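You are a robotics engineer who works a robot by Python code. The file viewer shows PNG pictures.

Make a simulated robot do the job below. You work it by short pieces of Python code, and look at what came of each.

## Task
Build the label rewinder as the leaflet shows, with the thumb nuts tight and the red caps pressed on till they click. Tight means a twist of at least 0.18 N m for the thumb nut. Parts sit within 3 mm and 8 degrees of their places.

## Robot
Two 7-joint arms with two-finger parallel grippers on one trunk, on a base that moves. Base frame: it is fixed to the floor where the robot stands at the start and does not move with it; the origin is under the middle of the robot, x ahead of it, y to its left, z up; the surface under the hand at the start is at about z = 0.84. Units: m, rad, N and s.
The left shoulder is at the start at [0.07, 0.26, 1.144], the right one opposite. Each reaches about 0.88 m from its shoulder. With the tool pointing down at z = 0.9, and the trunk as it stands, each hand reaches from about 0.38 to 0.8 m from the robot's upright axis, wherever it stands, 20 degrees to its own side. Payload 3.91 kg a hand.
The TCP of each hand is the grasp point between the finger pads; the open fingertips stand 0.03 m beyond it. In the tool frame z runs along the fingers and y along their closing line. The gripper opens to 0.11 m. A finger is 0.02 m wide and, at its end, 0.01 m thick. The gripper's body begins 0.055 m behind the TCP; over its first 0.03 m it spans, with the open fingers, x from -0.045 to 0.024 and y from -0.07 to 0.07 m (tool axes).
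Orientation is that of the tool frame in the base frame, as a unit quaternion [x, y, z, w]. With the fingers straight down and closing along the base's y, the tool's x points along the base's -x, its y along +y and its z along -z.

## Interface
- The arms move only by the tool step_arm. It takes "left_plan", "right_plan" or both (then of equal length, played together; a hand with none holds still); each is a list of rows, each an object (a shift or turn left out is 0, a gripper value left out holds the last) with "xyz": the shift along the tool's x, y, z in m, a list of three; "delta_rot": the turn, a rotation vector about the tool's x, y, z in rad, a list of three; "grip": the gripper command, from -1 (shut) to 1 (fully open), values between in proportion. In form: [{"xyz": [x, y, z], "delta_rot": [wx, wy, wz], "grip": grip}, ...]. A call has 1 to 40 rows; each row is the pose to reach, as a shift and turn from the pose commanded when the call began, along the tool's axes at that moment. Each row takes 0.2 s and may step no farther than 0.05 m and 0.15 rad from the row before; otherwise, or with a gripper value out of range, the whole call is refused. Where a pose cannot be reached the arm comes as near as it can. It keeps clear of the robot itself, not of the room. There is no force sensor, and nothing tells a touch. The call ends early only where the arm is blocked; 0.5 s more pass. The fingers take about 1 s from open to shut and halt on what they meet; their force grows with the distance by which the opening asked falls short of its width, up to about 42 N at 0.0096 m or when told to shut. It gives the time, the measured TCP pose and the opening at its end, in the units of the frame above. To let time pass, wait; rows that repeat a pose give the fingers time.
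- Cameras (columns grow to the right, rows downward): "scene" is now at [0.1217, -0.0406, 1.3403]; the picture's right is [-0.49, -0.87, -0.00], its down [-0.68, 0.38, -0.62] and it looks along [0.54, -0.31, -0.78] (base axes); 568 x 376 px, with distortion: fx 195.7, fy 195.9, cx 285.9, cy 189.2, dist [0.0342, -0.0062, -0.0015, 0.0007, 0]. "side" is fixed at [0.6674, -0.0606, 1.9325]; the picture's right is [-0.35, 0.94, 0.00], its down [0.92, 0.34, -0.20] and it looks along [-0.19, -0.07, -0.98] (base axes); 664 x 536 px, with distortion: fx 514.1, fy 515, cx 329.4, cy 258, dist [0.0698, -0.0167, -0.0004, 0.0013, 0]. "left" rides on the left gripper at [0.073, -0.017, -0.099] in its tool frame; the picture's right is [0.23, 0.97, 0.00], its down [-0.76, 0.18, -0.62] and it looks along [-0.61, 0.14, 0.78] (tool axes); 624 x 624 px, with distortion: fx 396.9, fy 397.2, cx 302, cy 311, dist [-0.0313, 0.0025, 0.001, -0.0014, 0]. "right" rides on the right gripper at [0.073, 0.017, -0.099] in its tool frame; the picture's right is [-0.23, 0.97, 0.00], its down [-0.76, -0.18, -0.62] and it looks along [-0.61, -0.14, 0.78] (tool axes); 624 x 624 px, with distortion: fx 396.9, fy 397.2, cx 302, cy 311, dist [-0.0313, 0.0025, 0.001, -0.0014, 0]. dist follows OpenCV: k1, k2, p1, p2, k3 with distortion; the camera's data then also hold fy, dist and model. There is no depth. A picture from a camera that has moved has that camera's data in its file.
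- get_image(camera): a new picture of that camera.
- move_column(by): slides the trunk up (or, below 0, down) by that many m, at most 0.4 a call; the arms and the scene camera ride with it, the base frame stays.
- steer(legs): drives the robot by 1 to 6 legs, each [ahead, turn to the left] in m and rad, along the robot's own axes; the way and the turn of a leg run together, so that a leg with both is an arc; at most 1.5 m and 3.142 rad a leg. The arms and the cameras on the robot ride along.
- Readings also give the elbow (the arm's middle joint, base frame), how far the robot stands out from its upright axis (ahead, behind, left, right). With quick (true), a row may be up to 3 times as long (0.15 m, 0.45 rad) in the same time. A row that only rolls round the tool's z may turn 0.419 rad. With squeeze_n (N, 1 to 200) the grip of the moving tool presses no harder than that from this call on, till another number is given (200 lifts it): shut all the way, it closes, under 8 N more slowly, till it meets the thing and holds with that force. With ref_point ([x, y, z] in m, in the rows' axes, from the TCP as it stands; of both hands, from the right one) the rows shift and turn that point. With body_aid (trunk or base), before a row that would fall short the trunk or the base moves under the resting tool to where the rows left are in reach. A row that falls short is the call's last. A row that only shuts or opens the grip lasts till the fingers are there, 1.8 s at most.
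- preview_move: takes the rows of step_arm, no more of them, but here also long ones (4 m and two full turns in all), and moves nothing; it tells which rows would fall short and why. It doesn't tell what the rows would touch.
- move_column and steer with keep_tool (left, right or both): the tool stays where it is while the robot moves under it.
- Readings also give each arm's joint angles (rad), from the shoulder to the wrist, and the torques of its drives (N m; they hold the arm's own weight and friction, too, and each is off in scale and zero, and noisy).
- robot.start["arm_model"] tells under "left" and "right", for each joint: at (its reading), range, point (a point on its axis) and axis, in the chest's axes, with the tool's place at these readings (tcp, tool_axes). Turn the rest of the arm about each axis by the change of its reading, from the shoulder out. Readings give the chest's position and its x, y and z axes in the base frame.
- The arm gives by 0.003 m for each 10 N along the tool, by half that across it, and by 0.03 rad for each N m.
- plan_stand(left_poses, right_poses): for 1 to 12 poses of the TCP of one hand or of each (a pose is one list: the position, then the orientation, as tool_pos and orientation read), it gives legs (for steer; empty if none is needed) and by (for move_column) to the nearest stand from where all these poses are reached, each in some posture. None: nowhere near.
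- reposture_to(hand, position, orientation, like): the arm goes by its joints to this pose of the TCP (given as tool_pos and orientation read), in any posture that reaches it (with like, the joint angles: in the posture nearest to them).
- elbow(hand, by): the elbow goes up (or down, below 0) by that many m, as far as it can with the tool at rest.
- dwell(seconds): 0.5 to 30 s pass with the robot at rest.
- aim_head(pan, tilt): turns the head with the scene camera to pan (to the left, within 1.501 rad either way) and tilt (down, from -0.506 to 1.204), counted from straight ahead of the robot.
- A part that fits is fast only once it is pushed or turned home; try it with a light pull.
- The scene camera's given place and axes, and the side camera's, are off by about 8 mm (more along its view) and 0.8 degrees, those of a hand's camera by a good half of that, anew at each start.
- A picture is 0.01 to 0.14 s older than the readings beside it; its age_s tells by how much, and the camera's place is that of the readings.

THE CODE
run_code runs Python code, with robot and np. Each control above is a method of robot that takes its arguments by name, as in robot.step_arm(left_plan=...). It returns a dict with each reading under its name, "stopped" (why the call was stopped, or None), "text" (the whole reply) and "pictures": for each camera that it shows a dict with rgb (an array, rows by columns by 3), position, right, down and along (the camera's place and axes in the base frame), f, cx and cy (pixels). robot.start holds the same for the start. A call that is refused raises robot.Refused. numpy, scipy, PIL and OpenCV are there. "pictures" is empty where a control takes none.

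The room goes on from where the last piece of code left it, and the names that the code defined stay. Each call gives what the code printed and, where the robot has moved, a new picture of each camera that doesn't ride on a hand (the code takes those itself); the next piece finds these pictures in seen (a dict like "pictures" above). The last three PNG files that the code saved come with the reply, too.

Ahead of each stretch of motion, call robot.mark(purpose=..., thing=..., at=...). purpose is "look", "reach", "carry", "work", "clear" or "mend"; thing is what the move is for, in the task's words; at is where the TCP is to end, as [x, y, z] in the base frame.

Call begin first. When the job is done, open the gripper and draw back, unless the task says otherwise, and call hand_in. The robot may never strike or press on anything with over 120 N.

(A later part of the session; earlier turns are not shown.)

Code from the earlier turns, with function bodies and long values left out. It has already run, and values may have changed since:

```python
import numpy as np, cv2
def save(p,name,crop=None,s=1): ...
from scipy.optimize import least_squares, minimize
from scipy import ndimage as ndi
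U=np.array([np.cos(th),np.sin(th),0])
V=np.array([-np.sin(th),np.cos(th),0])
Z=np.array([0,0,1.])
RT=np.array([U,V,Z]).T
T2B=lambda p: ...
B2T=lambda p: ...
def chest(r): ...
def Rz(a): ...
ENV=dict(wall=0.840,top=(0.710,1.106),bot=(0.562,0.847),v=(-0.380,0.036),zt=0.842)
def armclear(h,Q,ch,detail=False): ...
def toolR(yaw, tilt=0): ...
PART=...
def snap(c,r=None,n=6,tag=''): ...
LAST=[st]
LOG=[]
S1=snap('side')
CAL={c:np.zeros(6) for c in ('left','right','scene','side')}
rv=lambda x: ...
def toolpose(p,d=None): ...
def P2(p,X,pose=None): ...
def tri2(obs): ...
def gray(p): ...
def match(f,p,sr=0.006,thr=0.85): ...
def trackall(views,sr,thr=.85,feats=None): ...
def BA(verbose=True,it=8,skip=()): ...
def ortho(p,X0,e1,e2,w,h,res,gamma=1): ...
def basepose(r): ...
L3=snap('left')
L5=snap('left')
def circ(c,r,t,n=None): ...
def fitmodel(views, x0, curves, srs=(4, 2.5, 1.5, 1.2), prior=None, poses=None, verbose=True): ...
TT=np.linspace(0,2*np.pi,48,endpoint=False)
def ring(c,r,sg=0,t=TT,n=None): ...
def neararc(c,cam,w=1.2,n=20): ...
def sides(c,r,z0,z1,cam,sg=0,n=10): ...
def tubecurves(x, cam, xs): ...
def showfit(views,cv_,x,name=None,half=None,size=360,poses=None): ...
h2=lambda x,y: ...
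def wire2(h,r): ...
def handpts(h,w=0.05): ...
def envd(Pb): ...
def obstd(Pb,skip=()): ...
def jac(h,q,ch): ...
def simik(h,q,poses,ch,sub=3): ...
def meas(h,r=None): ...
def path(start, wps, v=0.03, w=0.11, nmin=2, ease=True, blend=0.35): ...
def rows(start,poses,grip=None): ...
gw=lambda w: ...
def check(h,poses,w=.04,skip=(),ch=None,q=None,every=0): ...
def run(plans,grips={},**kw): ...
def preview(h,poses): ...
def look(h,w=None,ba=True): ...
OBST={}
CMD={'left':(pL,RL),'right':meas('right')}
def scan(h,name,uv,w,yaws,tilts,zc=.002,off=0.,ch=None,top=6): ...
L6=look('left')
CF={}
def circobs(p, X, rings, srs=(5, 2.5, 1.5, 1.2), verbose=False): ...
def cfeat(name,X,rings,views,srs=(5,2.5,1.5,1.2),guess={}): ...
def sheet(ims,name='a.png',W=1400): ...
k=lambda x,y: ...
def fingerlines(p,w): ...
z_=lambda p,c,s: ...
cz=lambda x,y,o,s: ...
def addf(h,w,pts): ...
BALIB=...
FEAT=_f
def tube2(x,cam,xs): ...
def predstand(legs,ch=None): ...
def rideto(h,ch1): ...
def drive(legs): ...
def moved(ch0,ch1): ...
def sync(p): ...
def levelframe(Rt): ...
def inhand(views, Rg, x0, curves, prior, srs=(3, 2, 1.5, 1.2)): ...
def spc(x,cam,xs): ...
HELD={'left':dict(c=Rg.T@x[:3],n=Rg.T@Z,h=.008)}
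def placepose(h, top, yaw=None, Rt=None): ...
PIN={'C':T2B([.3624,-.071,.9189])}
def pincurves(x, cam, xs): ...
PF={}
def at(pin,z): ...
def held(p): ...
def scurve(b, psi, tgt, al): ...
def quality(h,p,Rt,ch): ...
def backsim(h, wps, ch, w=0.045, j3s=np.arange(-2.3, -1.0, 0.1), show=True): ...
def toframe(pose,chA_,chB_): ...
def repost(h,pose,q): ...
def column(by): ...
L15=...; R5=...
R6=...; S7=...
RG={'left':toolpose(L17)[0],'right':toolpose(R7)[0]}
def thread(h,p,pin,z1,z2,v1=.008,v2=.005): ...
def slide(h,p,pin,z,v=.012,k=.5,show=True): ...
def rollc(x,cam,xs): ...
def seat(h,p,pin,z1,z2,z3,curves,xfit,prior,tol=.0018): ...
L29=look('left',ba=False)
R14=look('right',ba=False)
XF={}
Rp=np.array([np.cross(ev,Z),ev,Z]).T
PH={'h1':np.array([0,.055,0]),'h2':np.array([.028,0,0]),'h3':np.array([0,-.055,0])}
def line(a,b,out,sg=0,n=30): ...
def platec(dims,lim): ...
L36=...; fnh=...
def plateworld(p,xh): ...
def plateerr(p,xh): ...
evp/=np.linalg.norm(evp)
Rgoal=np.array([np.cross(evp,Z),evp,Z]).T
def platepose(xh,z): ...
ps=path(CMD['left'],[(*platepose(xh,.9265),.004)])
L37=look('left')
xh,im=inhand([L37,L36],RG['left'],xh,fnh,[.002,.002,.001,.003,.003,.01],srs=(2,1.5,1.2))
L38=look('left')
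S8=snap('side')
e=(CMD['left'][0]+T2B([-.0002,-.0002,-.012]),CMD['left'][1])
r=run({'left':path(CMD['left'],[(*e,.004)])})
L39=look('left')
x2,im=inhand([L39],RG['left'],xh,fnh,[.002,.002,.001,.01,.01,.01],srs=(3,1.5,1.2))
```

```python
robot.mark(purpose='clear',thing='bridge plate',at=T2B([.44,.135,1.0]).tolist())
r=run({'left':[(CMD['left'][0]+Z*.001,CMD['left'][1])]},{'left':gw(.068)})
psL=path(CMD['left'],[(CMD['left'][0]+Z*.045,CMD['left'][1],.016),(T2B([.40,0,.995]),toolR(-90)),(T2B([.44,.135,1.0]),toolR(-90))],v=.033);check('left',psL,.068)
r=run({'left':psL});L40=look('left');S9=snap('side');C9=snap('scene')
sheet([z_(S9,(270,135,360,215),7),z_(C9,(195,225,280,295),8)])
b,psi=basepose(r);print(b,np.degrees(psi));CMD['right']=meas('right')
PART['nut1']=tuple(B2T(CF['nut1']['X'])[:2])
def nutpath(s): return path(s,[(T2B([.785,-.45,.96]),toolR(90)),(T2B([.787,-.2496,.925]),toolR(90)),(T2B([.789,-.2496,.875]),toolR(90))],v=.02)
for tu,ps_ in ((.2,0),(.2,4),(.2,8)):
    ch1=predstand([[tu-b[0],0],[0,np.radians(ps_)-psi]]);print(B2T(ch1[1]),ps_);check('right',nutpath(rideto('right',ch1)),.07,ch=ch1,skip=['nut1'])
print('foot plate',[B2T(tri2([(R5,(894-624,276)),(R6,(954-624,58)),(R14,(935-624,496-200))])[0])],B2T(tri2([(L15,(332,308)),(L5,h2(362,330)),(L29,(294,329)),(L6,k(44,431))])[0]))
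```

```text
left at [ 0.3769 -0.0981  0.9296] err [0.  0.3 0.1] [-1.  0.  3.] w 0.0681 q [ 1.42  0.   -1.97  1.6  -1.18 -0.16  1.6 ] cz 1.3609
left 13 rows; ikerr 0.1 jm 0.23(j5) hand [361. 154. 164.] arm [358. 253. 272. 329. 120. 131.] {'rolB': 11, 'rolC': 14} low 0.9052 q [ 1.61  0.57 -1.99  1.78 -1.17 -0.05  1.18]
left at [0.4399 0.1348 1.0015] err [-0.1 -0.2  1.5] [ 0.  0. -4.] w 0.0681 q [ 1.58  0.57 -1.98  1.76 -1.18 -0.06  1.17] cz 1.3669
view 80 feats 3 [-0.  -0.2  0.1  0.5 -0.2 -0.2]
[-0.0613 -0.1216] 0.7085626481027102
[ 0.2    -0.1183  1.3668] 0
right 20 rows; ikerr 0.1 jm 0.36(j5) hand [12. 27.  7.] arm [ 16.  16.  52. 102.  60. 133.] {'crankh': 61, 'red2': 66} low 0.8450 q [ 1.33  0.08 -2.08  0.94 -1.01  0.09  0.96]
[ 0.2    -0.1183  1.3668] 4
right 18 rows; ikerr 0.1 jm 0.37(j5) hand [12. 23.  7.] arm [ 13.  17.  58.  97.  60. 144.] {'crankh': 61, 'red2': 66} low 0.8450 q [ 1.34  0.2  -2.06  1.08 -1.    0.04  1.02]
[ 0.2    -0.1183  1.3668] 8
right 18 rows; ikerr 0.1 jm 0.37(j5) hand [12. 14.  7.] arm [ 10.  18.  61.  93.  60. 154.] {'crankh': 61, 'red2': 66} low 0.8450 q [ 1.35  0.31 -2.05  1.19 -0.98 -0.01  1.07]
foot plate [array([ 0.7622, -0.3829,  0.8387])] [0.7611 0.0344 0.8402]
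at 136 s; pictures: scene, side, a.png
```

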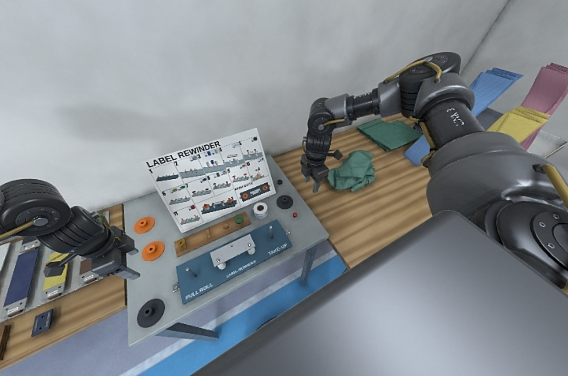

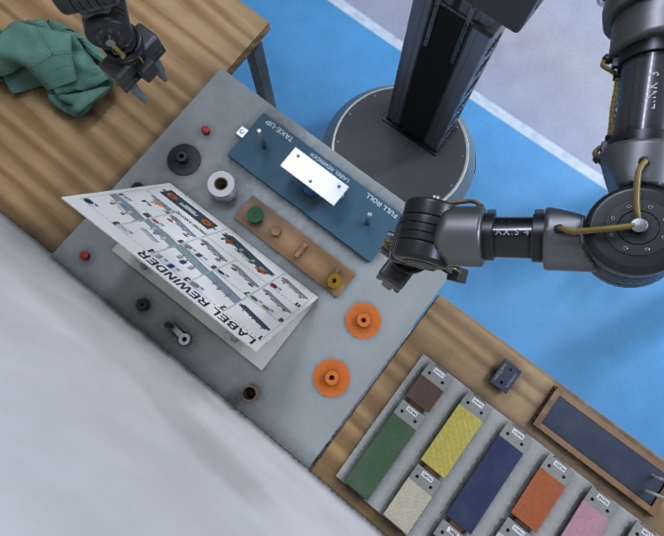

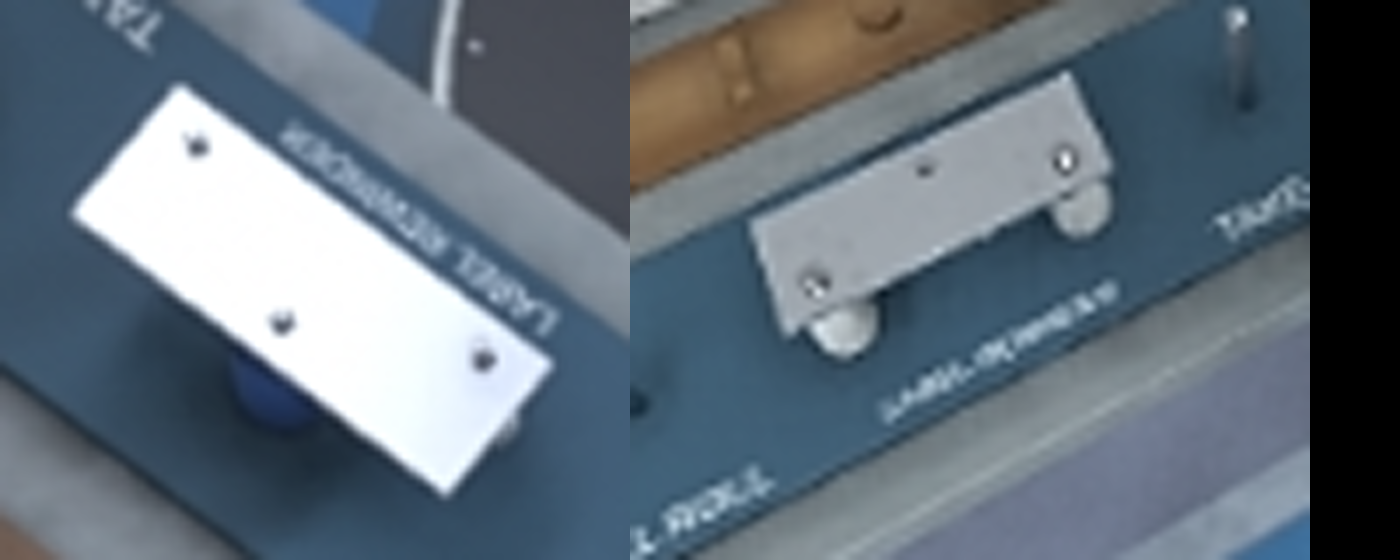

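```python
robot.mark(purpose='reach',thing='thumb nut behind the leaflet',at=T2B([.789,-.2496,.873]).tolist())
r=drive([[.2-b[0],0]]);R20=look('right',ba=False);cfeat('nut2',None,[(.003,1)],[R20],srs=(3,2,1.2));BA(False);sync(R20)
psR=path(CMD['right'],[(T2B([.784,-.45,.96]),toolR(90)),(T2B([.786,-.2496,.922]),toolR(90),.02)],v=.025);Q=check('right',psR,.05,skip=['nut1'])
if not r['stopped'] and armclear('right',Q,chest(r)).min()>.011:
    r=run({'right':psR});R21=look('right',ba=False)
    im=cfeat('nut1',None,[(.003,1)],[R21],srs=(4,2,1.2));BA(2);print(B2T(CF['nut1']['X']))
    sheet([R21['rgb'][:430],z_(R21,(220,160,330,270),4),im])
```

```text
None [ 0.1993 -0.1172] 0.9 {'left': array([0.3, 0.3, 1.9]), 'right': array([ 0.4, -0.5,  0.6])}
nut2 83 [ 0.6222 -0.4313  0.8509] [0.003] | 
right 16 rows; ikerr 0.1 jm 0.37(j5) hand [15. 26. 14.] arm [ 17.  15.  64. 121. 107. 144.] {'red2': 64, 'crankh': 67} low 0.8920 q [ 1.42  0.16 -2.03  1.13 -1.07  0.06  1.04]
right at [ 0.7877 -0.2497  0.9226] err [ 1.7 -0.1  0.6] [-5. -4. -0.] w 0.05 q [ 1.42  0.16 -2.02  1.12 -1.08  0.07  1.03] cz 1.3693
nut1 84 [ 0.8091 -0.2488  0.8516] [0.0032] | 
left [ 8.3 -0.3  5.  -1.3 -2.8  0.5] +- [0.6 0.5 0.5 0.2 0.2 0.3]
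right [ 8.9  0.9 -5.3  3.1  2.1 -5.1] +- [0.7 0.6 0.6 0.3 0.3 0.4]
scene [ 6.3  0.6 -4.4 -0.4  2.8 -3. ] +- [0.7 0.7 0.5 0.6 0.6 0.4]
side [-3.3 -6.4 -2.8 -1.5  2.1 -7.7] +- [0.7 0.7 0.5 0.8 0.8 0.5]
83 right 1 med 0.09 bad 0 [-0.1 -0.1  0.   0.1 -0.4 -0.2]
84 right 1 med 0.06 bad 0 [-0.   0.1 -0.  -0.4 -0.3 -0.2]
[ 0.8087 -0.2494  0.8517]
at 142 s; pictures: scene, side, a.png
```

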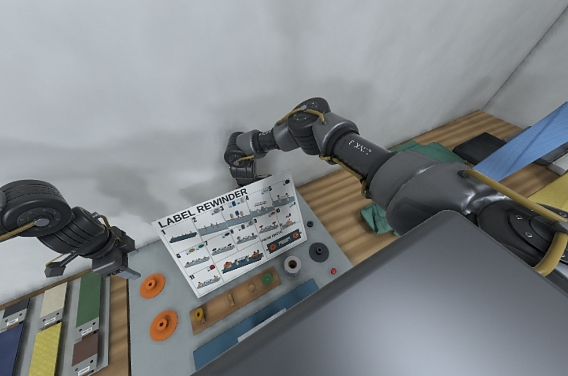

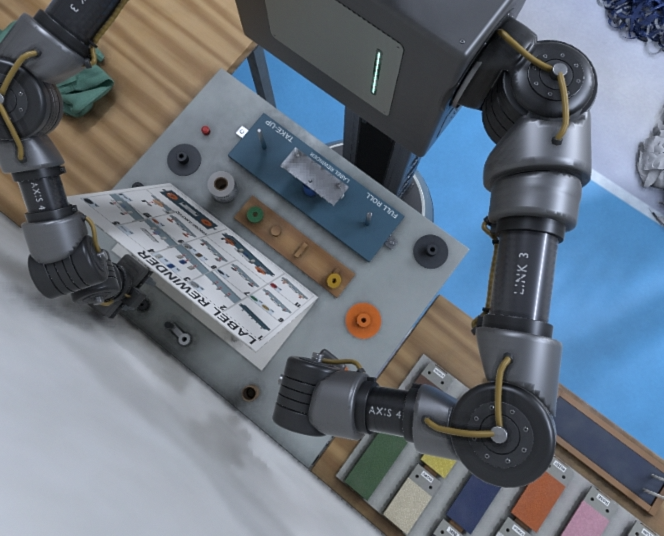

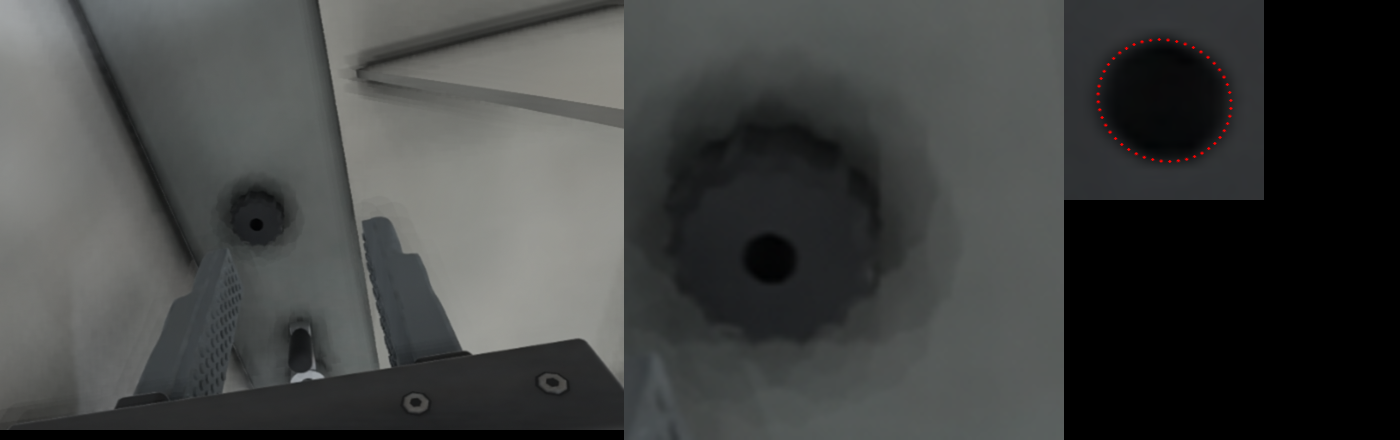

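```python
def enh(p,X,half,size=460,lo=None,hi=None):
    uv=P2(p,X);s=size/2/half;M=np.array([[s,0,size/2-s*uv[0]],[0,s,size/2-s*uv[1]]]);im=cv2.warpAffine(gray(p),M,(size,size),flags=cv2.INTER_CUBIC)
    lo=np.percentile(im,1) if lo is None else lo;hi=np.percentile(im,70) if hi is None else hi
    return np.ascontiguousarray(np.repeat((np.clip((im-lo)/(hi-lo),0,1)*255).astype(np.uint8)[...,None],3,2)),M
ims=[]
for p,n,hf in ((R21,'nut1',36),(R6,'nut1',32),(R14,'nut2',32)):
    X=CF[n]['X'];im,M=enh(p,X-Z*.005,hf);ims.append(im.copy())
    for z,col in ((.8517,(255,0,0)),(.8487,(0,255,0)),(.839,(0,150,255))):
        uv=P2(p,circ([X[0],X[1],z],.013,TT))@M[:,:2].T+M[:,2]
        for q in uv:cv2.circle(im,tuple(q.round().astype(int)),1,col,-1)
    ims.append(im)
sheet(ims[::2]+ims[1::2])
```

```text
at 142 s; pictures: a.png
```

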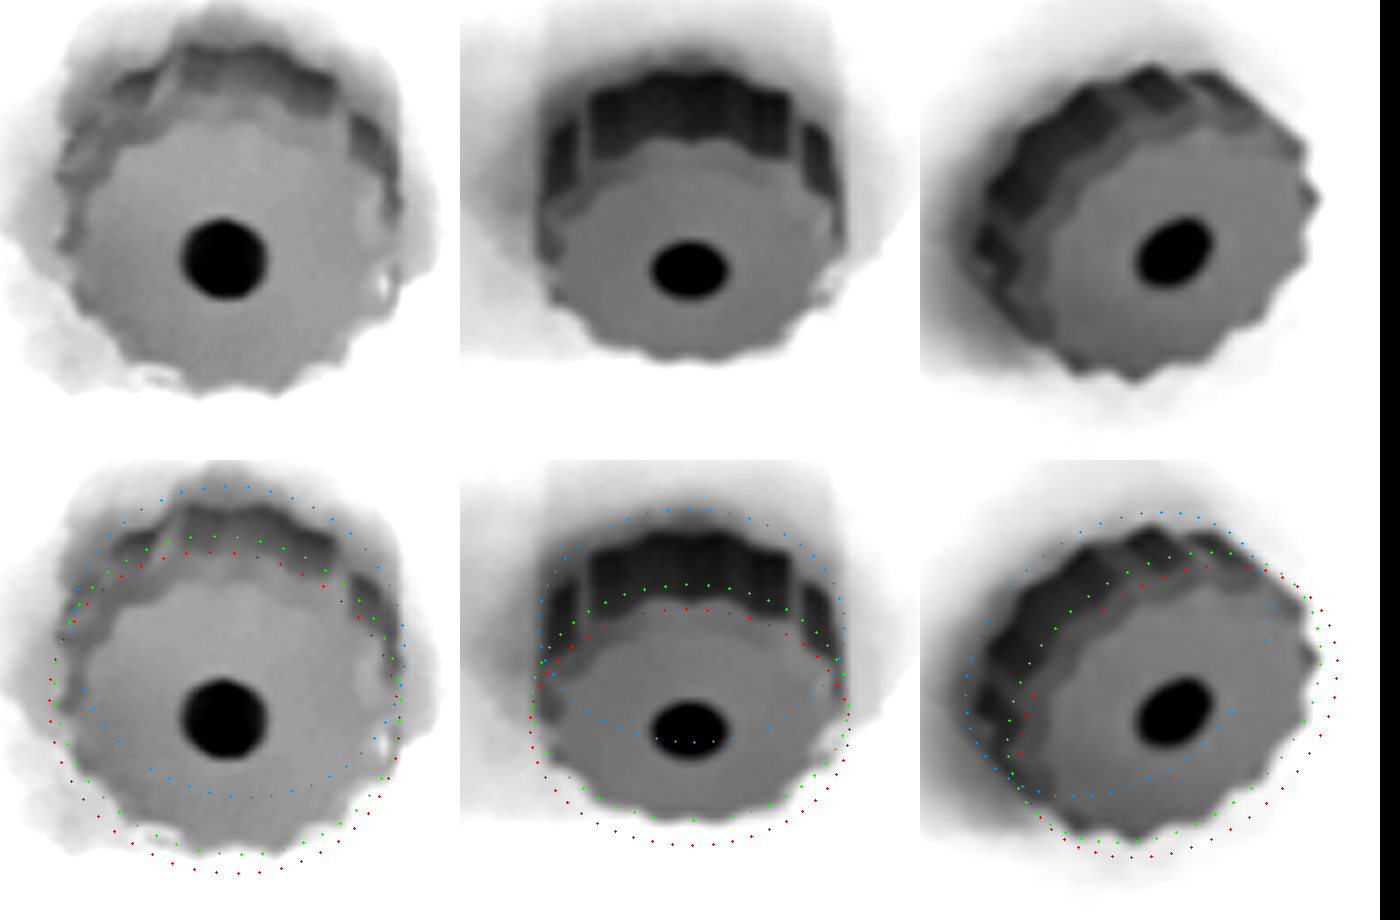

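```python
sync(R21);gR=(T2B([.789,-.2494,.8728]),toolR(90))
psR=path(CMD['right'],[(gR[0]+Z*.02,gR[1],.01),(*gR,.007)]);check('right',psR,.071,skip=['nut1'])
r=run({'right':psR},{'right':gw(.071)});R22=look('right',ba=False)
im=cfeat('nut1',None,[(.0032,1)],[R22],srs=(4,2,1.2));BA(False);Rt,t=toolpose(R22);e=(CF['nut1']['X']-t)@Rt;print(e,B2T(t))
sheet([R22['rgb'][100:430]],W=624)
```

```text
right 8 rows; ikerr 0.0 jm 0.40(j5) hand [12. 38. 26.] arm [ 14.  17.  54. 100.  58. 135.] {'crankh': 59, 'crank': 96} low 0.8428 q [ 1.33  0.1  -2.07  0.97 -1.    0.08  0.96]
right at [ 0.7898 -0.2502  0.8726] err [ 0.8 -0.8 -0.2] [2. 1. 1.] w 0.0709 q [ 1.32  0.11 -2.06  0.96 -1.01  0.07  0.96] cz 1.3693
nut1 85 [ 0.8092 -0.25    0.8517] [0.0032] | 
[-0.0001 -0.0191  0.0212] [ 0.7897 -0.2495  0.8729]
at 144 s; pictures: scene, side, a.png
```

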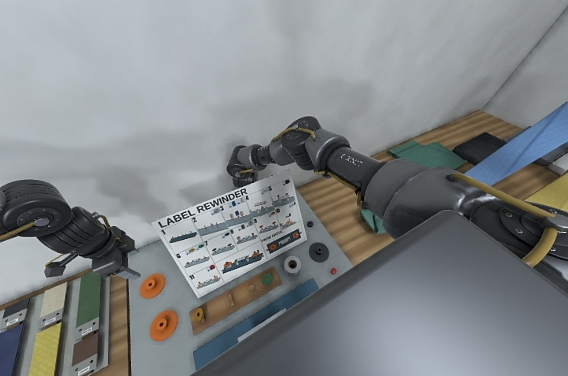

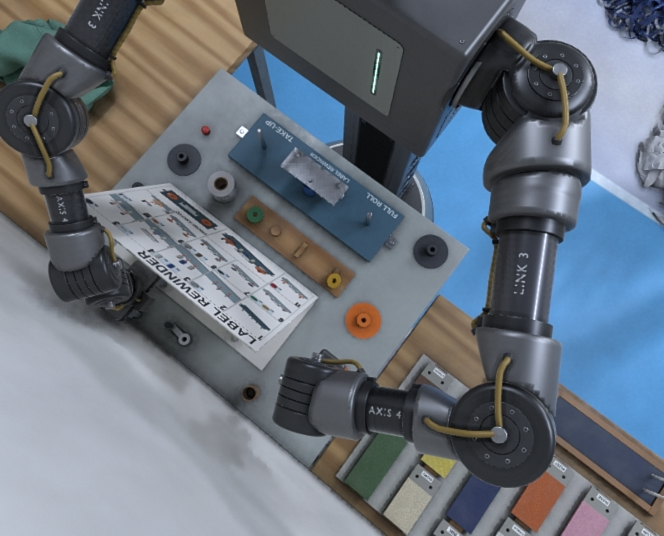

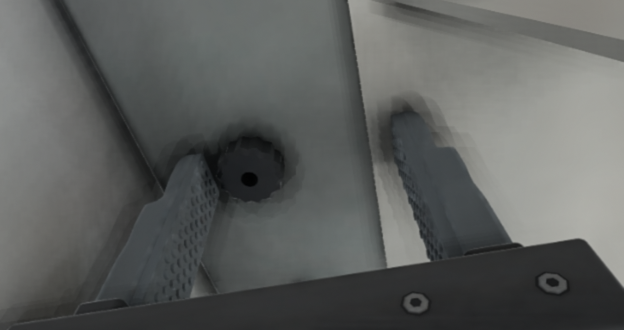

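```python
r=run({'right':[CMD['right']]},{'right':-1});RG['right']=Rt;R23=look('right',ba=False)
def nutc(x,cam,xs): return [ring(x[:3],x[3],1)]
XF['right'],im=inhand([R23],RG['right'],[*(Rt@np.array([0,0,.0212])),.0032],nutc,[.003,.003,.0002,.0003],srs=(6,3,1.5,1.2));cn=Rt.T@XF['right'][:3];print(cn,XF['right'][3])
HELD['right']=dict(c=cn,n=Rt.T@Z,h=.0125)
if r['right_width']>.02 and abs(cn[0])<.004:
    OBST.pop('nut1');robot.mark(purpose='carry',thing='thumb nut to the right threaded pin',at=at('A',.955).tolist())
    psR=path(CMD['right'],[(T2B([.786,-.25,.925]),toolR(90),.015),(T2B([.784,-.45,.96]),toolR(90),.022),(T2B([.72,-.475,.985]),toolR(90))],v=.028);check('right',psR,.025)
    r=run({'right':psR});R24=look('right',ba=False)
    sheet([enh(R23,toolpose(R23)[1]+toolpose(R23)[0]@cn,55)[0],z_(R24,(230,180,390,330),3)],W=960)
```

```text
right at [ 0.7899 -0.2501  0.8726] err [ 0.9 -0.7 -0.2] [ 4.  5. -2.] w 0.0244 q [ 1.32  0.11 -2.06  0.97 -1.01  0.06  0.96] cz 1.3693
   n 48 / 48 rms 0.08 sd [0.07 0.11 0.2  0.02]
[0.0008 0.0002 0.0212] 0.00320761824547432
right 18 rows; ikerr 0.1 jm 0.37(j5) hand [13. 26. 23.] arm [ 14.  14.  56. 102.  64. 136.] {'crankh': 64, 'red2': 65} low 0.8485 q [ 1.59  0.78 -2.06  1.65 -1.1  -0.03  0.88]
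right at [ 0.7201 -0.4766  0.9855] err [ 0.1 -1.6  0.5] [ 2.  1. -3.] w 0.0243 q [ 1.59  0.78 -2.06  1.66 -1.09 -0.03  0.88] cz 1.3674
at 149 s; pictures: scene, side, a.png
```

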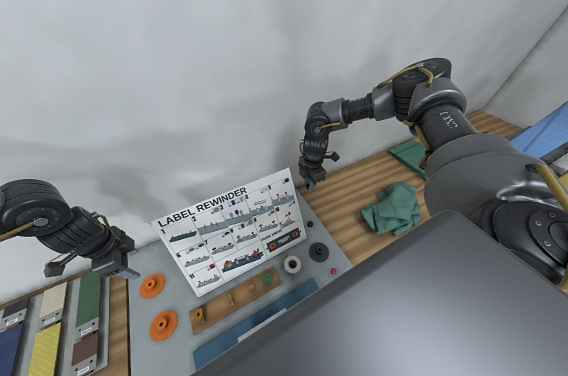

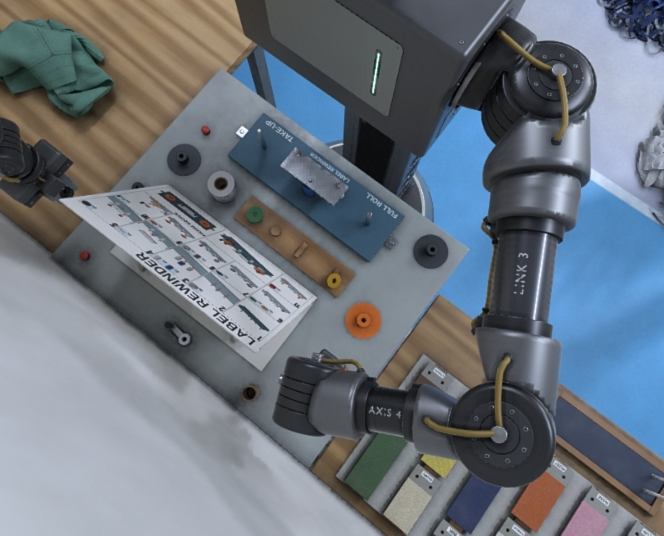

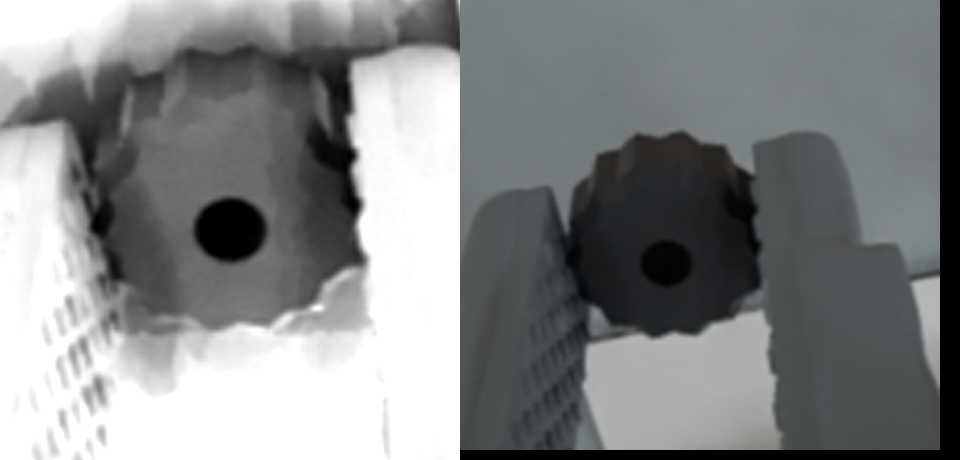

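```python
S10=snap('side');C10=snap('scene')
def shift(p):
    o=[]
    for f in FEAT:
        if f['name']=='leaf' and 'e' in f:
            uv=match(f,p,.012,.85)
            if uv is not None:o.append(np.r_[B2T(f['X'])[1:],uv-P2(p,f['X'])])
    return np.array(o)
for p in (S1,S7,S8,S9,S10,C9,C10):
    o=shift(p);k_=o[:,0]<-.27;print(p['cam'],p['id'],len(o),'right end',o[k_,2:].mean(0).round(2),'left end',o[o[:,0]>-.08,2:].mean(0).round(2))
sheet([z_(S9,(50,170,200,290),4.5),z_(S10,(50,170,200,290),4.5),z_(S9,(200,270,350,390),4.5),z_(S10,(200,270,350,390),4.5)])
```

```text
side 4 86 right end [ 0.   -0.01] left end [-0.05 -0.01]
side 38 70 right end [ 0.02 -0.01] left end [-0.03 -0.06]
side 78 86 right end [ 0.01 -0.01] left end [-0.04 -0.01]
side 81 86 right end [ 0.   -0.01] left end [-0.02  0.01]
side 88 86 right end [-1.82  1.54] left end [-1.1   0.61]
scene 82 81 right end [-0.03 -0.04] left end [-0.06 -0.05]
scene 89 86 right end [-0.47 -1.01] left end [ 0.05 -0.68]
at 149 s; pictures: a.png
```

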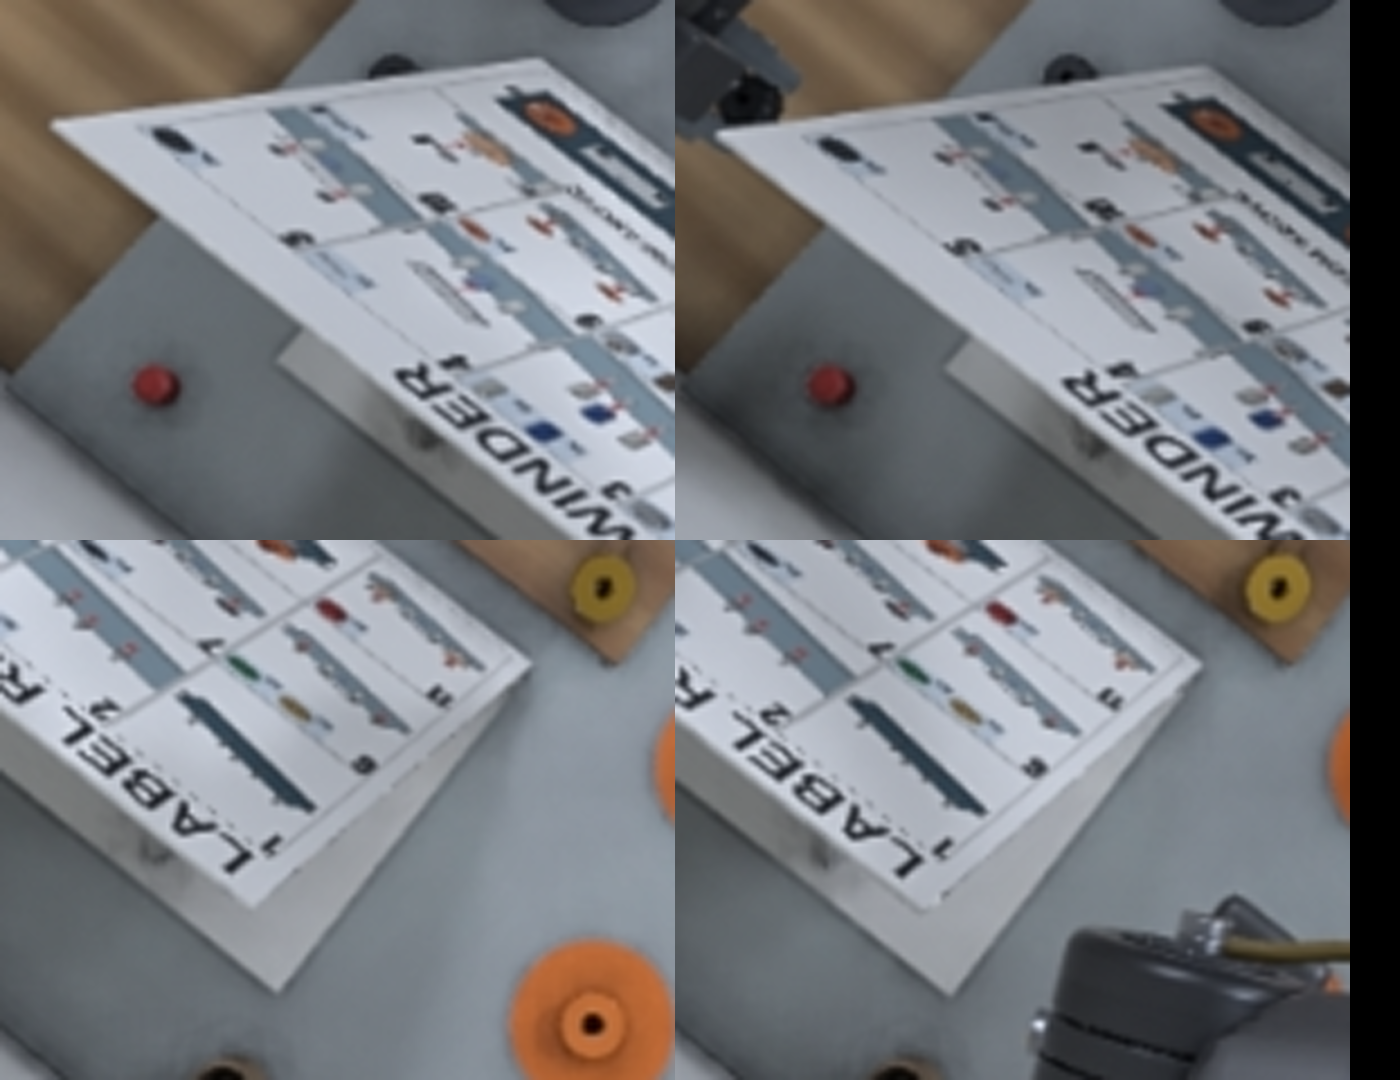

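```python
for p in (R21,R22,R23):
    o=ortho(p,T2B([.765,-.27,.841]),-V,-U,.1,.06,.00025);g_=o.mean(-1)[:,40:120].mean(1);d_=np.diff(ndi.gaussian_filter1d(g_,2));i=np.argmax(d_[60:180])+60;print(p['id'],'edge u',round(.765+(120-i-1)*.00025,4))
sheet([z_(R22,(300,60,520,300),3),z_(R23,(300,60,520,300),3)],W=1320)
```

```text
84 edge u 0.762
85 edge u 0.762
86 edge u 0.7792
at 149 s; pictures: a.png
```

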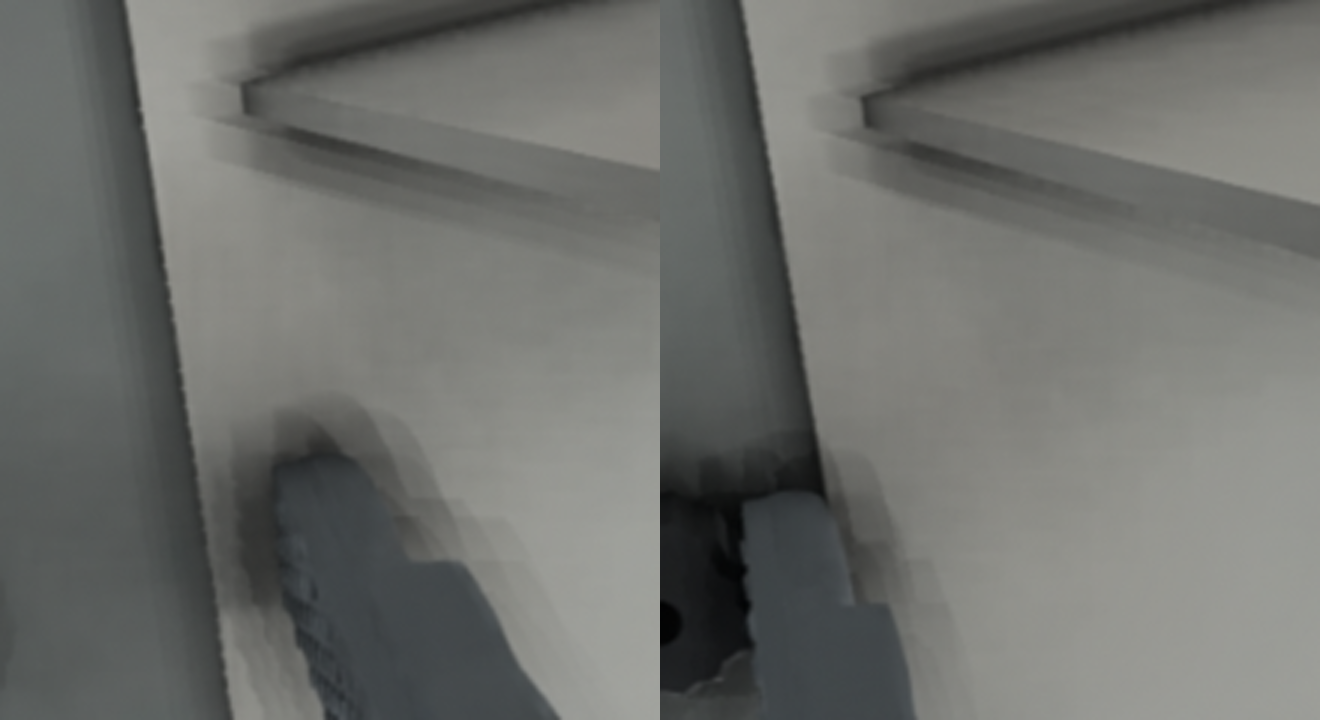

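```python
BALIB=BALIB.replace("""    o,d=ray2(ref,f['obs'][f['ref']]);Xr=o+d*((X-o)@nn)/(d@nn)
    A=patch(ref,Xr,e1,e2,n+4,res)""","""    g=f.get('old',f);n0=np.cross(*g['e0']) if 'e0' in g else nn;er=g.get('e0',(e1,e2))
    o,d=ray2(ref,g['obs'][f['ref']]);Xr=o+d*((g['X']-o)@n0)/(d@n0)
    A=patch(ref,Xr,er[0],er[1],n+4,res)""")
_c=dict(CAL);_f=FEAT;exec(BALIB);CAL.update(_c);FEAT=_f
def leafmoved(views):
    Fl=[f for f in FEAT if f['name']=='leaf' and 'e' in f];O=[(p,f,match(f,p,.012,.85)) for p in views for f in Fl];O=[o for o in O if o[2] is not None]
    c0=T2B([.64,-.174,0])
    tf=lambda x,X:Rz(x[2])@(X-c0)+c0+T2B([x[0],x[1],0])
    s=least_squares(lambda x:np.concatenate([P2(p,tf(x,f['X']))-uv for p,f,uv in O]),np.zeros(3),loss='soft_l1',f_scale=.3);x=s.x;print('leaflet shift',x,'rms',s.fun.std())
    for f in Fl:
        g=f.get('old',f)
        if g is f:f['e0']=f['e']
        FEAT.append(dict(X=tf(x,f['X']),e=tuple(Rz(x[2])@e for e in f['e']),s=f['s'],ref=f['ref'],obs={},name='leaf',old=g));f.pop('e');f['name']='leaf_old'
    return x,c0
LX,LC=leafmoved([S10,C10])
_envd0=envd
def envd(Pb):
    d=_envd0((Pb-LC-T2B([LX[0],LX[1],0]))@Rz(LX[2])+LC);d[...,0]=ENV['wall']-(Pb@RT)[...,0];return d
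trackall([S10,C10],.003,feats=[f for f in FEAT if f['name']=='leaf']);BA(False)
for back in (.21,.23,.26):
    ch1=predstand([[-back,0]]);s0=rideto('right',ch1);print(back)
    for pin in 'AC':
        wp=[(T2B([.43,-.36,.99]),toolR(170)),(at(pin,.975)+T2B([.02,-.07,0]),toolR(260)),(at(pin,.955),toolR(335)),(at(pin,.94),toolR(335))]
        ps=path(s0,wp,w=.14);check('right',ps,.025,ch=ch1,skip=['pin'+pin])
    check('right',path(s0,[(CF['nut2']['X']+Z*.021,toolR(90))]),.04,ch=ch1,skip=['nut2'])
```

```text
leaflet shift [ 0.0034 -0.0007  0.0079] rms 0.0841320508914161
0.21
right 34 rows; ikerr 0.0 jm 0.31(j3) hand [293. 122. 163.] arm [290. 192. 231. 299. 125. 135.] {'pinR': 7, 'rolA': 7} low 0.9100 q [ 1.57 -0.   -2.26  1.96 -0.92 -0.24 -2.38]
right 34 rows; ikerr 0.0 jm 0.10(j2) hand [293. 122. 163.] arm [290. 192. 231. 307. 125. 112.] {'rolC': 7, 'pinR': 19} low 0.9100 q [ 1.61 -0.31 -2.28  1.71 -0.85 -0.05 -2.28]
right 8 rows; ikerr 0.0 jm 0.38(j5) hand [179.   2.  83.] arm [182.  36.  96. 284.  57. 154.] {'d2': 33, 'red1': 116} low 0.8422 q [ 1.33  0.32 -2.15  0.76 -0.93  0.28  0.62]
0.23
right 34 rows; ikerr 0.0 jm 0.27(j3) hand [313. 135. 168.] arm [309. 208. 240. 322. 125. 135.] {'pinR': 7, 'rolA': 7} low 0.9100 q [ 1.61 -0.01 -2.3   1.91 -0.86 -0.19 -2.42]
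right 34 rows; ikerr 0.0 jm 0.09(j2) hand [313. 135. 168.] arm [309. 208. 240. 327. 125. 112.] {'rolC': 7, 'pinR': 19} low 0.9100 q [ 1.64 -0.31 -2.32  1.66 -0.8   0.   -2.32]
right 9 rows; ikerr 0.0 jm 0.33(j3) hand [179.   2.  83.] arm [183.  36.  96. 284.  57. 142.] {'d2': 30, 'red1': 107} low 0.8422 q [ 1.29  0.21 -2.24  0.51 -0.92  0.44  0.57]
0.26
right 34 rows; ikerr 0.0 jm 0.20(j3) hand [328. 151. 173.] arm [338. 230. 250. 355. 125. 133.] {'pinR': 7, 'rolA': 7} low 0.9100 q [ 1.65 -0.03 -2.37  1.82 -0.77 -0.1  -2.48]
right 34 rows; ikerr 0.0 jm 0.07(j2) hand [328. 151. 173.] arm [338. 230. 250. 357. 125. 111.] {'rolC': 7, 'pinR': 19} low 0.9100 q [ 1.66 -0.33 -2.39  1.57 -0.72  0.09 -2.36]
right 9 rows; ikerr 17.6 jm 0.19(j3) hand [179.   2.  83.] arm [199.  50. 105. 302.  63. 132.] {'d2': 25, 'red1': 95} low 0.8422 q [ 1.26  0.12 -2.38  0.31 -0.89  0.62  0.57]
at 149 s; pictures: none, as the robot has not moved
```

```python
drive([[-.22,0]]);R25=look('right');sync(R25)
hv=placepose('right',at('A',.946),350)
wp=[(T2B([.44,-.38,.995]),toolR(170)),(at('A',.992)+T2B([.02,-.07,0]),toolR(265)),hv]
ps=path(CMD['right'],wp,w=.14);Q=check('right',ps,.025,skip=['pinA']);preview('right',ps)
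r=run({'right':ps});R26=look('right')
XF['right'],im=inhand([R26],RG['right'],XF['right'],nutc,[.003,.003,.00005,.0003]);HELD['right']['c']=RG['right'].T@XF['right'][:3];print(HELD['right']['c'])
c,n=held(R26);print(B2T(c-at('A',.946))*1000,n,r['right_joint torques'])
save(R26,'a.png',(0,0,624,430),1.6)
```

```text
None [-0.0166 -0.1217] 0.8 {'left': array([2.7, 0.9, 1.7]), 'right': array([1.1, 1.2, 2.3])}
view 90 feats 0 [0. 0. 0. 0. 0. 0.]
right 35 rows; ikerr 0.0 jm 0.31(j3) hand [301. 129. 169.] arm [299. 201. 238. 322. 152. 135.] {'pinR': 22, 'rolA': 34} low 0.9372 q [ 1.65 -0.01 -2.25  1.99 -0.9  -0.18 -2.62]
right hand would fall short: row 24, 25, 26, 27, 28, 29, 30, 31, 32, 33, 34, 35 (row 24: joint 5, 7 at its end (1 is at the shoulder); short by 0.004 m and 1.798 rad; another posture of the arm reaches the last pose; with body_aid the robot looks for a place from which the rows are in reach)
right at [ 0.3665 -0.1808  0.9654] err [ 2.8  0.  -1.8] [2. 3. 5.] w 0.0243 q [ 1.66  0.   -2.23  2.   -0.92 -0.18 -2.61] cz 1.361
view 91 feats 29 [-0.1  0.1 -2.  -0.6 -0.7  0. ]
   n 48 / 48 rms 0.06 sd [0.04 0.04 0.05 0.02]
[0.0008 0.0001 0.0212]
[ 1.7128 -0.2559 -1.2907] [ 0.0019 -0.0017  1.    ] [23.21, 0.77, 6.95, 1.56, 0.29, 0.03, -0.06]
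at 158 s; pictures: scene, side, a.png
```

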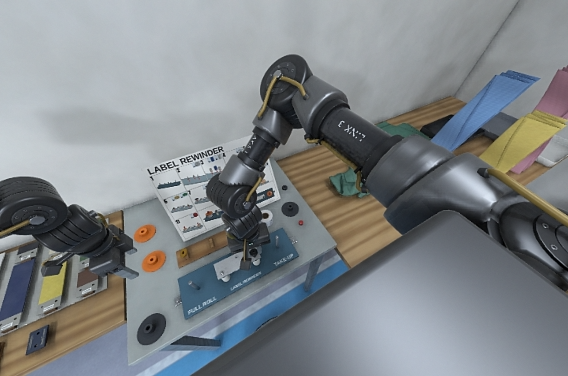

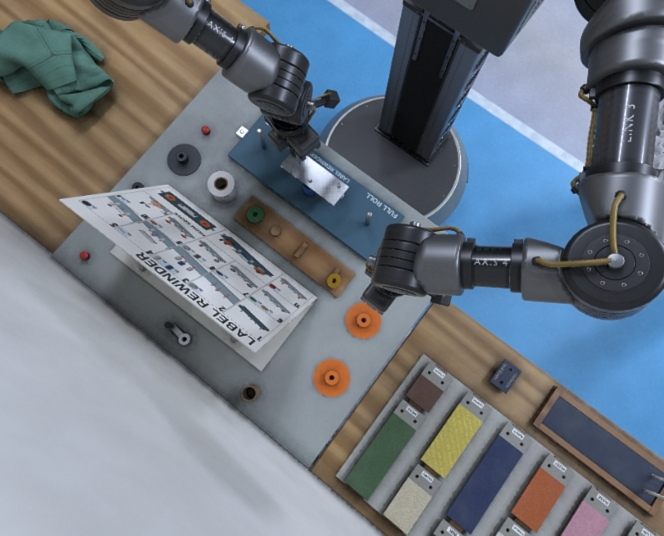

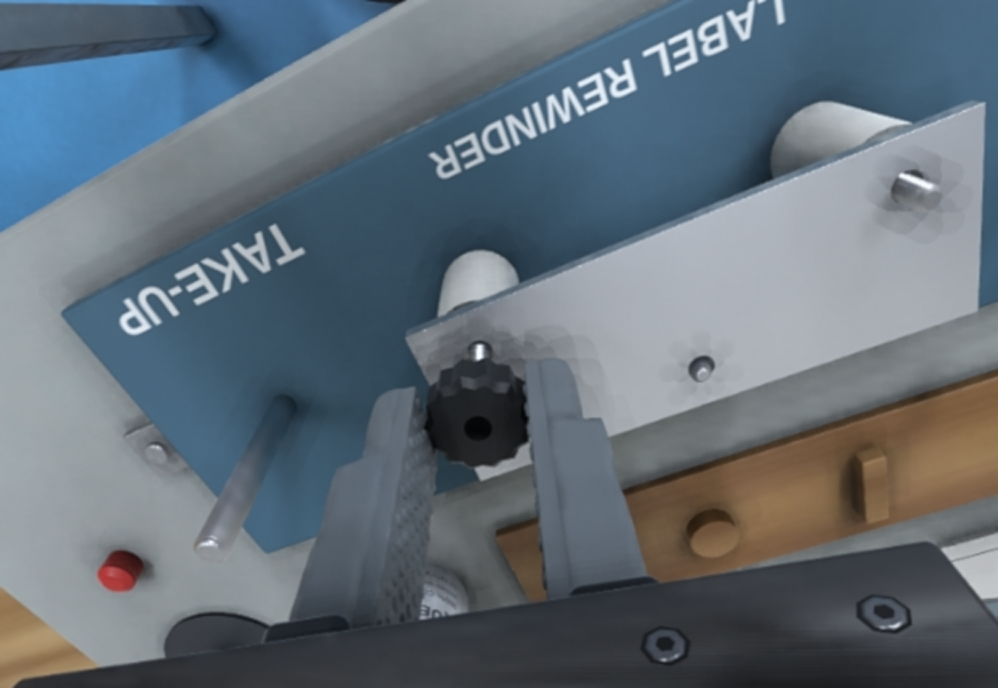

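```python
x=fitmodel([R26,L3,S1],[*T2B([.3769,-.2704,0])[:2],.005,.8508,.0049,.933,.933],pincurves,srs=(3,2,1.5,1.2),prior=[.003,.003,.0002,.0005,.0003,.003,1e-5]);PF['R']=x;print('pinR',B2T([x[0],x[1],x[5]]),x[2:]);PIN['R']=np.array([x[0],x[1],x[5]+.001])
sync(R26);a=placepose('right',at('A',.936));b_=placepose('right',at('A',.9295))
r=run({'right':path(CMD['right'],[(*a,.004),(*b_,.0022)])});R27=look('right');c,n=held(R27);print((B2T(c-at('A',.9295))*1000).round(2),n,r['right_joint torques'])
x,im=inhand([R27],RG['right'],XF['right'],nutc,[.003,.003,.00005,.0003]);print(RG['right'].T@x[:3]-HELD['right']['c'])
sheet([z_(R27,(220,160,390,330),4)],W=680)
```

```text
n 184 / 216 rms 0.15 sd [0.05 0.13 0.04 0.24 0.19 0.37 0.01]
pinR [ 0.377  -0.2702  0.9325] [0.0049 0.8518 0.0045 0.9325 0.933 ]
right at [ 0.3638 -0.1816  0.9522] err [-0.  -0.8  1.5] [2. 3. 1.] w 0.0243 q [ 1.62  0.   -2.25  1.98 -0.92 -0.2  -2.63] cz 1.361
view 92 feats 28 [-0.1 -0.   1.4  0.1 -0.2 -0.1]
[ 0.06 -0.11  0.3 ] [ 0.0022 -0.0002  1.    ] [22.26, 0.6, 6.83, 1.47, 0.43, -0.24, -0.03]
   n 48 / 48 rms 0.16 sd [0.05 0.05 0.05 0.03]
[-0.0001  0.     -0.    ]
at 160 s; pictures: scene, side, a.png
```

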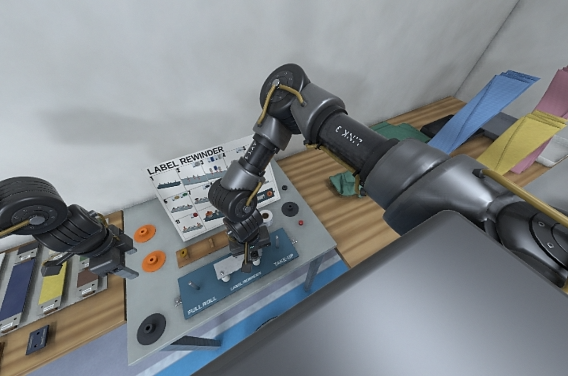

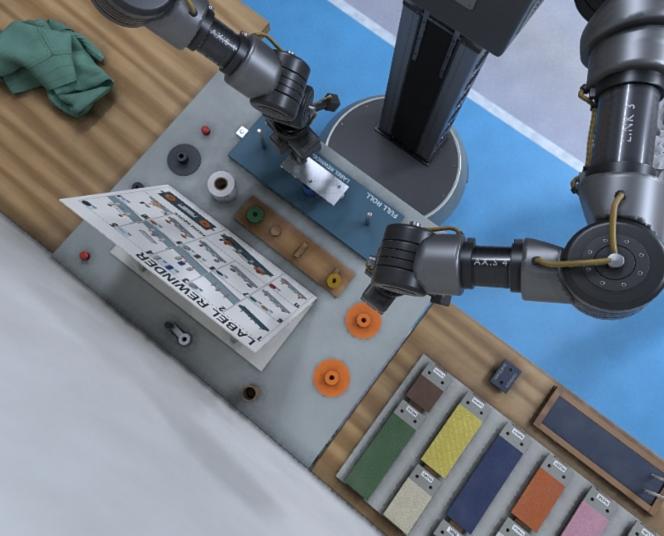

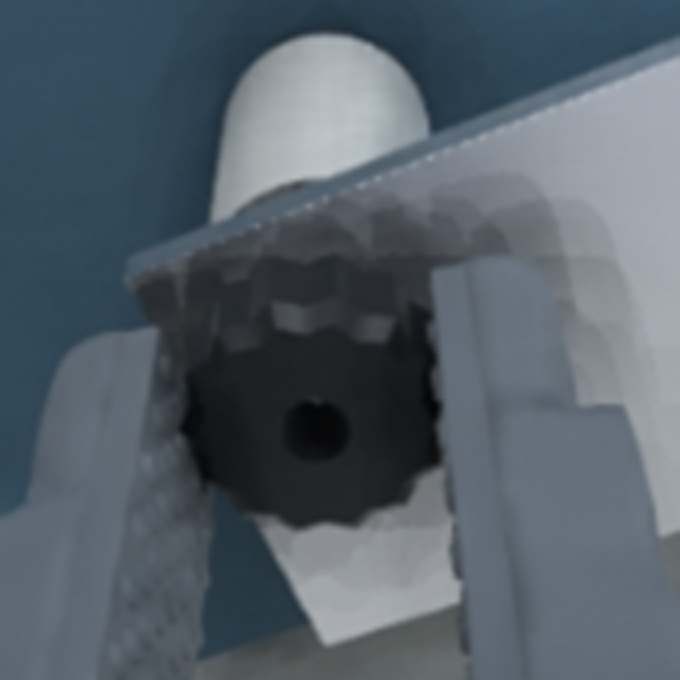

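```python
robot.mark(purpose='work',thing='thumb nut on the right threaded pin',at=(CMD['right'][0]-Z*.008).tolist())
ZC=.9298-.0068
e=(CMD['right'][0]-Z*.0068,CMD['right'][1])
r=run({'right':path(CMD['right'],[(*e,.002)])});R28=look('right');c,n=held(R28);print((B2T(c-at('A',ZC))*1000).round(2),c[2],n,r['right_joint torques'])
x,im=inhand([R28],RG['right'],XF['right'],nutc,[.003,.003,.00005,.0003]);print(RG['right'].T@x[:3]-HELD['right']['c'])
sheet([z_(R28,(220,160,390,330),4)],W=680)
```

```text
right at [ 0.3635 -0.1804  0.9474] err [-0.3  0.4  3.5] [4. 0. 1.] w 0.0243 q [ 1.61 -0.   -2.25  1.97 -0.92 -0.2  -2.64] cz 1.3617
view 93 feats 30 [-0.4  0.   1.7  0.2 -0.6 -0.1]
[-0.53  0.27  2.94] 0.925941178956333 [ 0.0012 -0.0003  1.    ] [19.97, 0.68, 5.8, 1.12, 0.5, -0.15, -0.11]
   n 35 / 48 rms 0.11 sd [0.06 0.07 0.05 0.04]
[-0.0001 -0.0001 -0.    ]
at 161 s; pictures: scene, side, a.png
```

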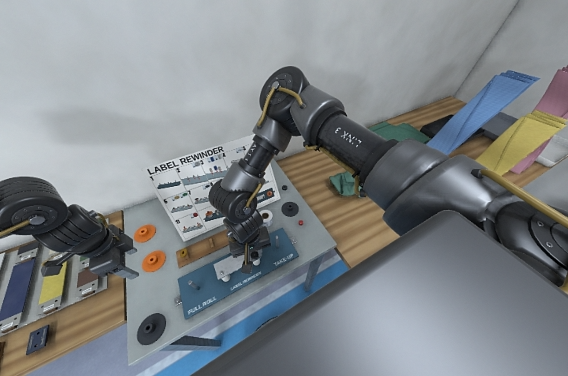

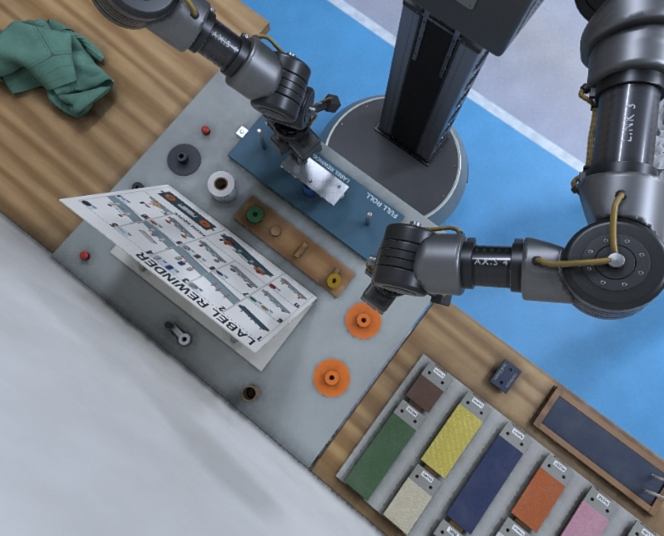

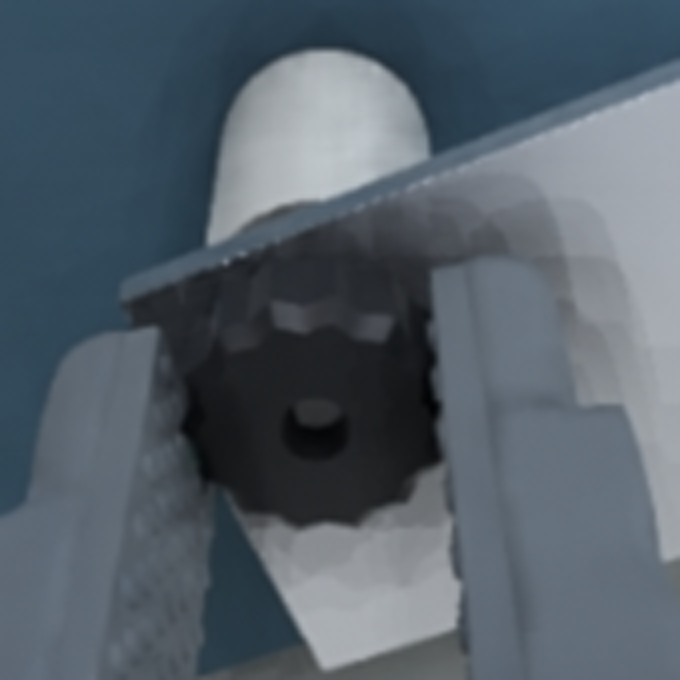

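```python
def spinposes(h,ang,dz=0,cn=None,w=.14,start=None):
    # clockwise (seen from above) by ang about the held part's vertical axis
    p0,R0_=CMD[h] if start is None else start;c0=p0+R0_@(HELD[h]['c'] if cn is None else cn);n=int(np.ceil(abs(ang)/w))+1;sp=np.ones(n);sp[0]=sp[-1]=.5;f=np.cumsum(sp)/sp.sum()
    return [(c0+Rz(-ang*k)@(p0-c0)+Z*dz*k,Rz(-ang*k)@R0_) for k in f]
def nutstate(h,pin,pic=True):
    p=look(h);x,im=inhand([p],RG[h],XF[h],nutc,[.003,.003,.00005,.0003]);Rt,t=toolpose(p);c=t+Rt@RG[h].T@x[:3]
    print('nut top z %.4f'%c[2],'off',(B2T(c-at(pin,0))[:2]*1000).round(2),'in hand',((RG[h].T@x[:3]-HELD[h]['c'])*1000).round(1),'cmd z %.4f'%(CMD[h][0]+CMD[h][1]@HELD[h]['c'])[2],'tq',LAST[0][h+'_joint torques']);return p
ps=spinposes('right',2.8,-.0003);check('right',ps,.025,skip=['pinA','rolA'])
r=run({'right':ps},squeeze_n=22);R29=nutstate('right','A')
sheet([z_(R28,(220,160,390,330),3),z_(R29,(220,160,390,330),3)],W=1020)
```

```text
right 21 rows; ikerr 0.0 jm 0.28(j5) hand [392. 198. 225.] arm [378. 283. 292. 282. 129. 136.] {'rolB': 24, 'pinB': 33} low 0.9136 q [ 1.44  0.1  -2.01  1.95 -1.19 -0.29  0.1 ]
right at [ 0.3628 -0.1802  0.9472] err [0.7 0.4 3.6] [ -1.   3. -10.] w 0.0239 q [ 1.44  0.1  -2.    1.96 -1.2  -0.29  0.1 ] cz 1.3614
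view 94 feats 10 [-0.1  0.1 -0.1 -0.4 -0.4 -0.1]
   n 35 / 48 rms 0.11 sd [0.04 0.06 0.05 0.04]
nut top z 0.9256 off [-0.04  0.17] in hand [-0.1 -0.  -0. ] cmd z 0.9224 tq [18.95, -0.62, 6.44, 2.05, 0.45, 0.43, 0.01]
at 166 s; pictures: scene, side, a.png
```

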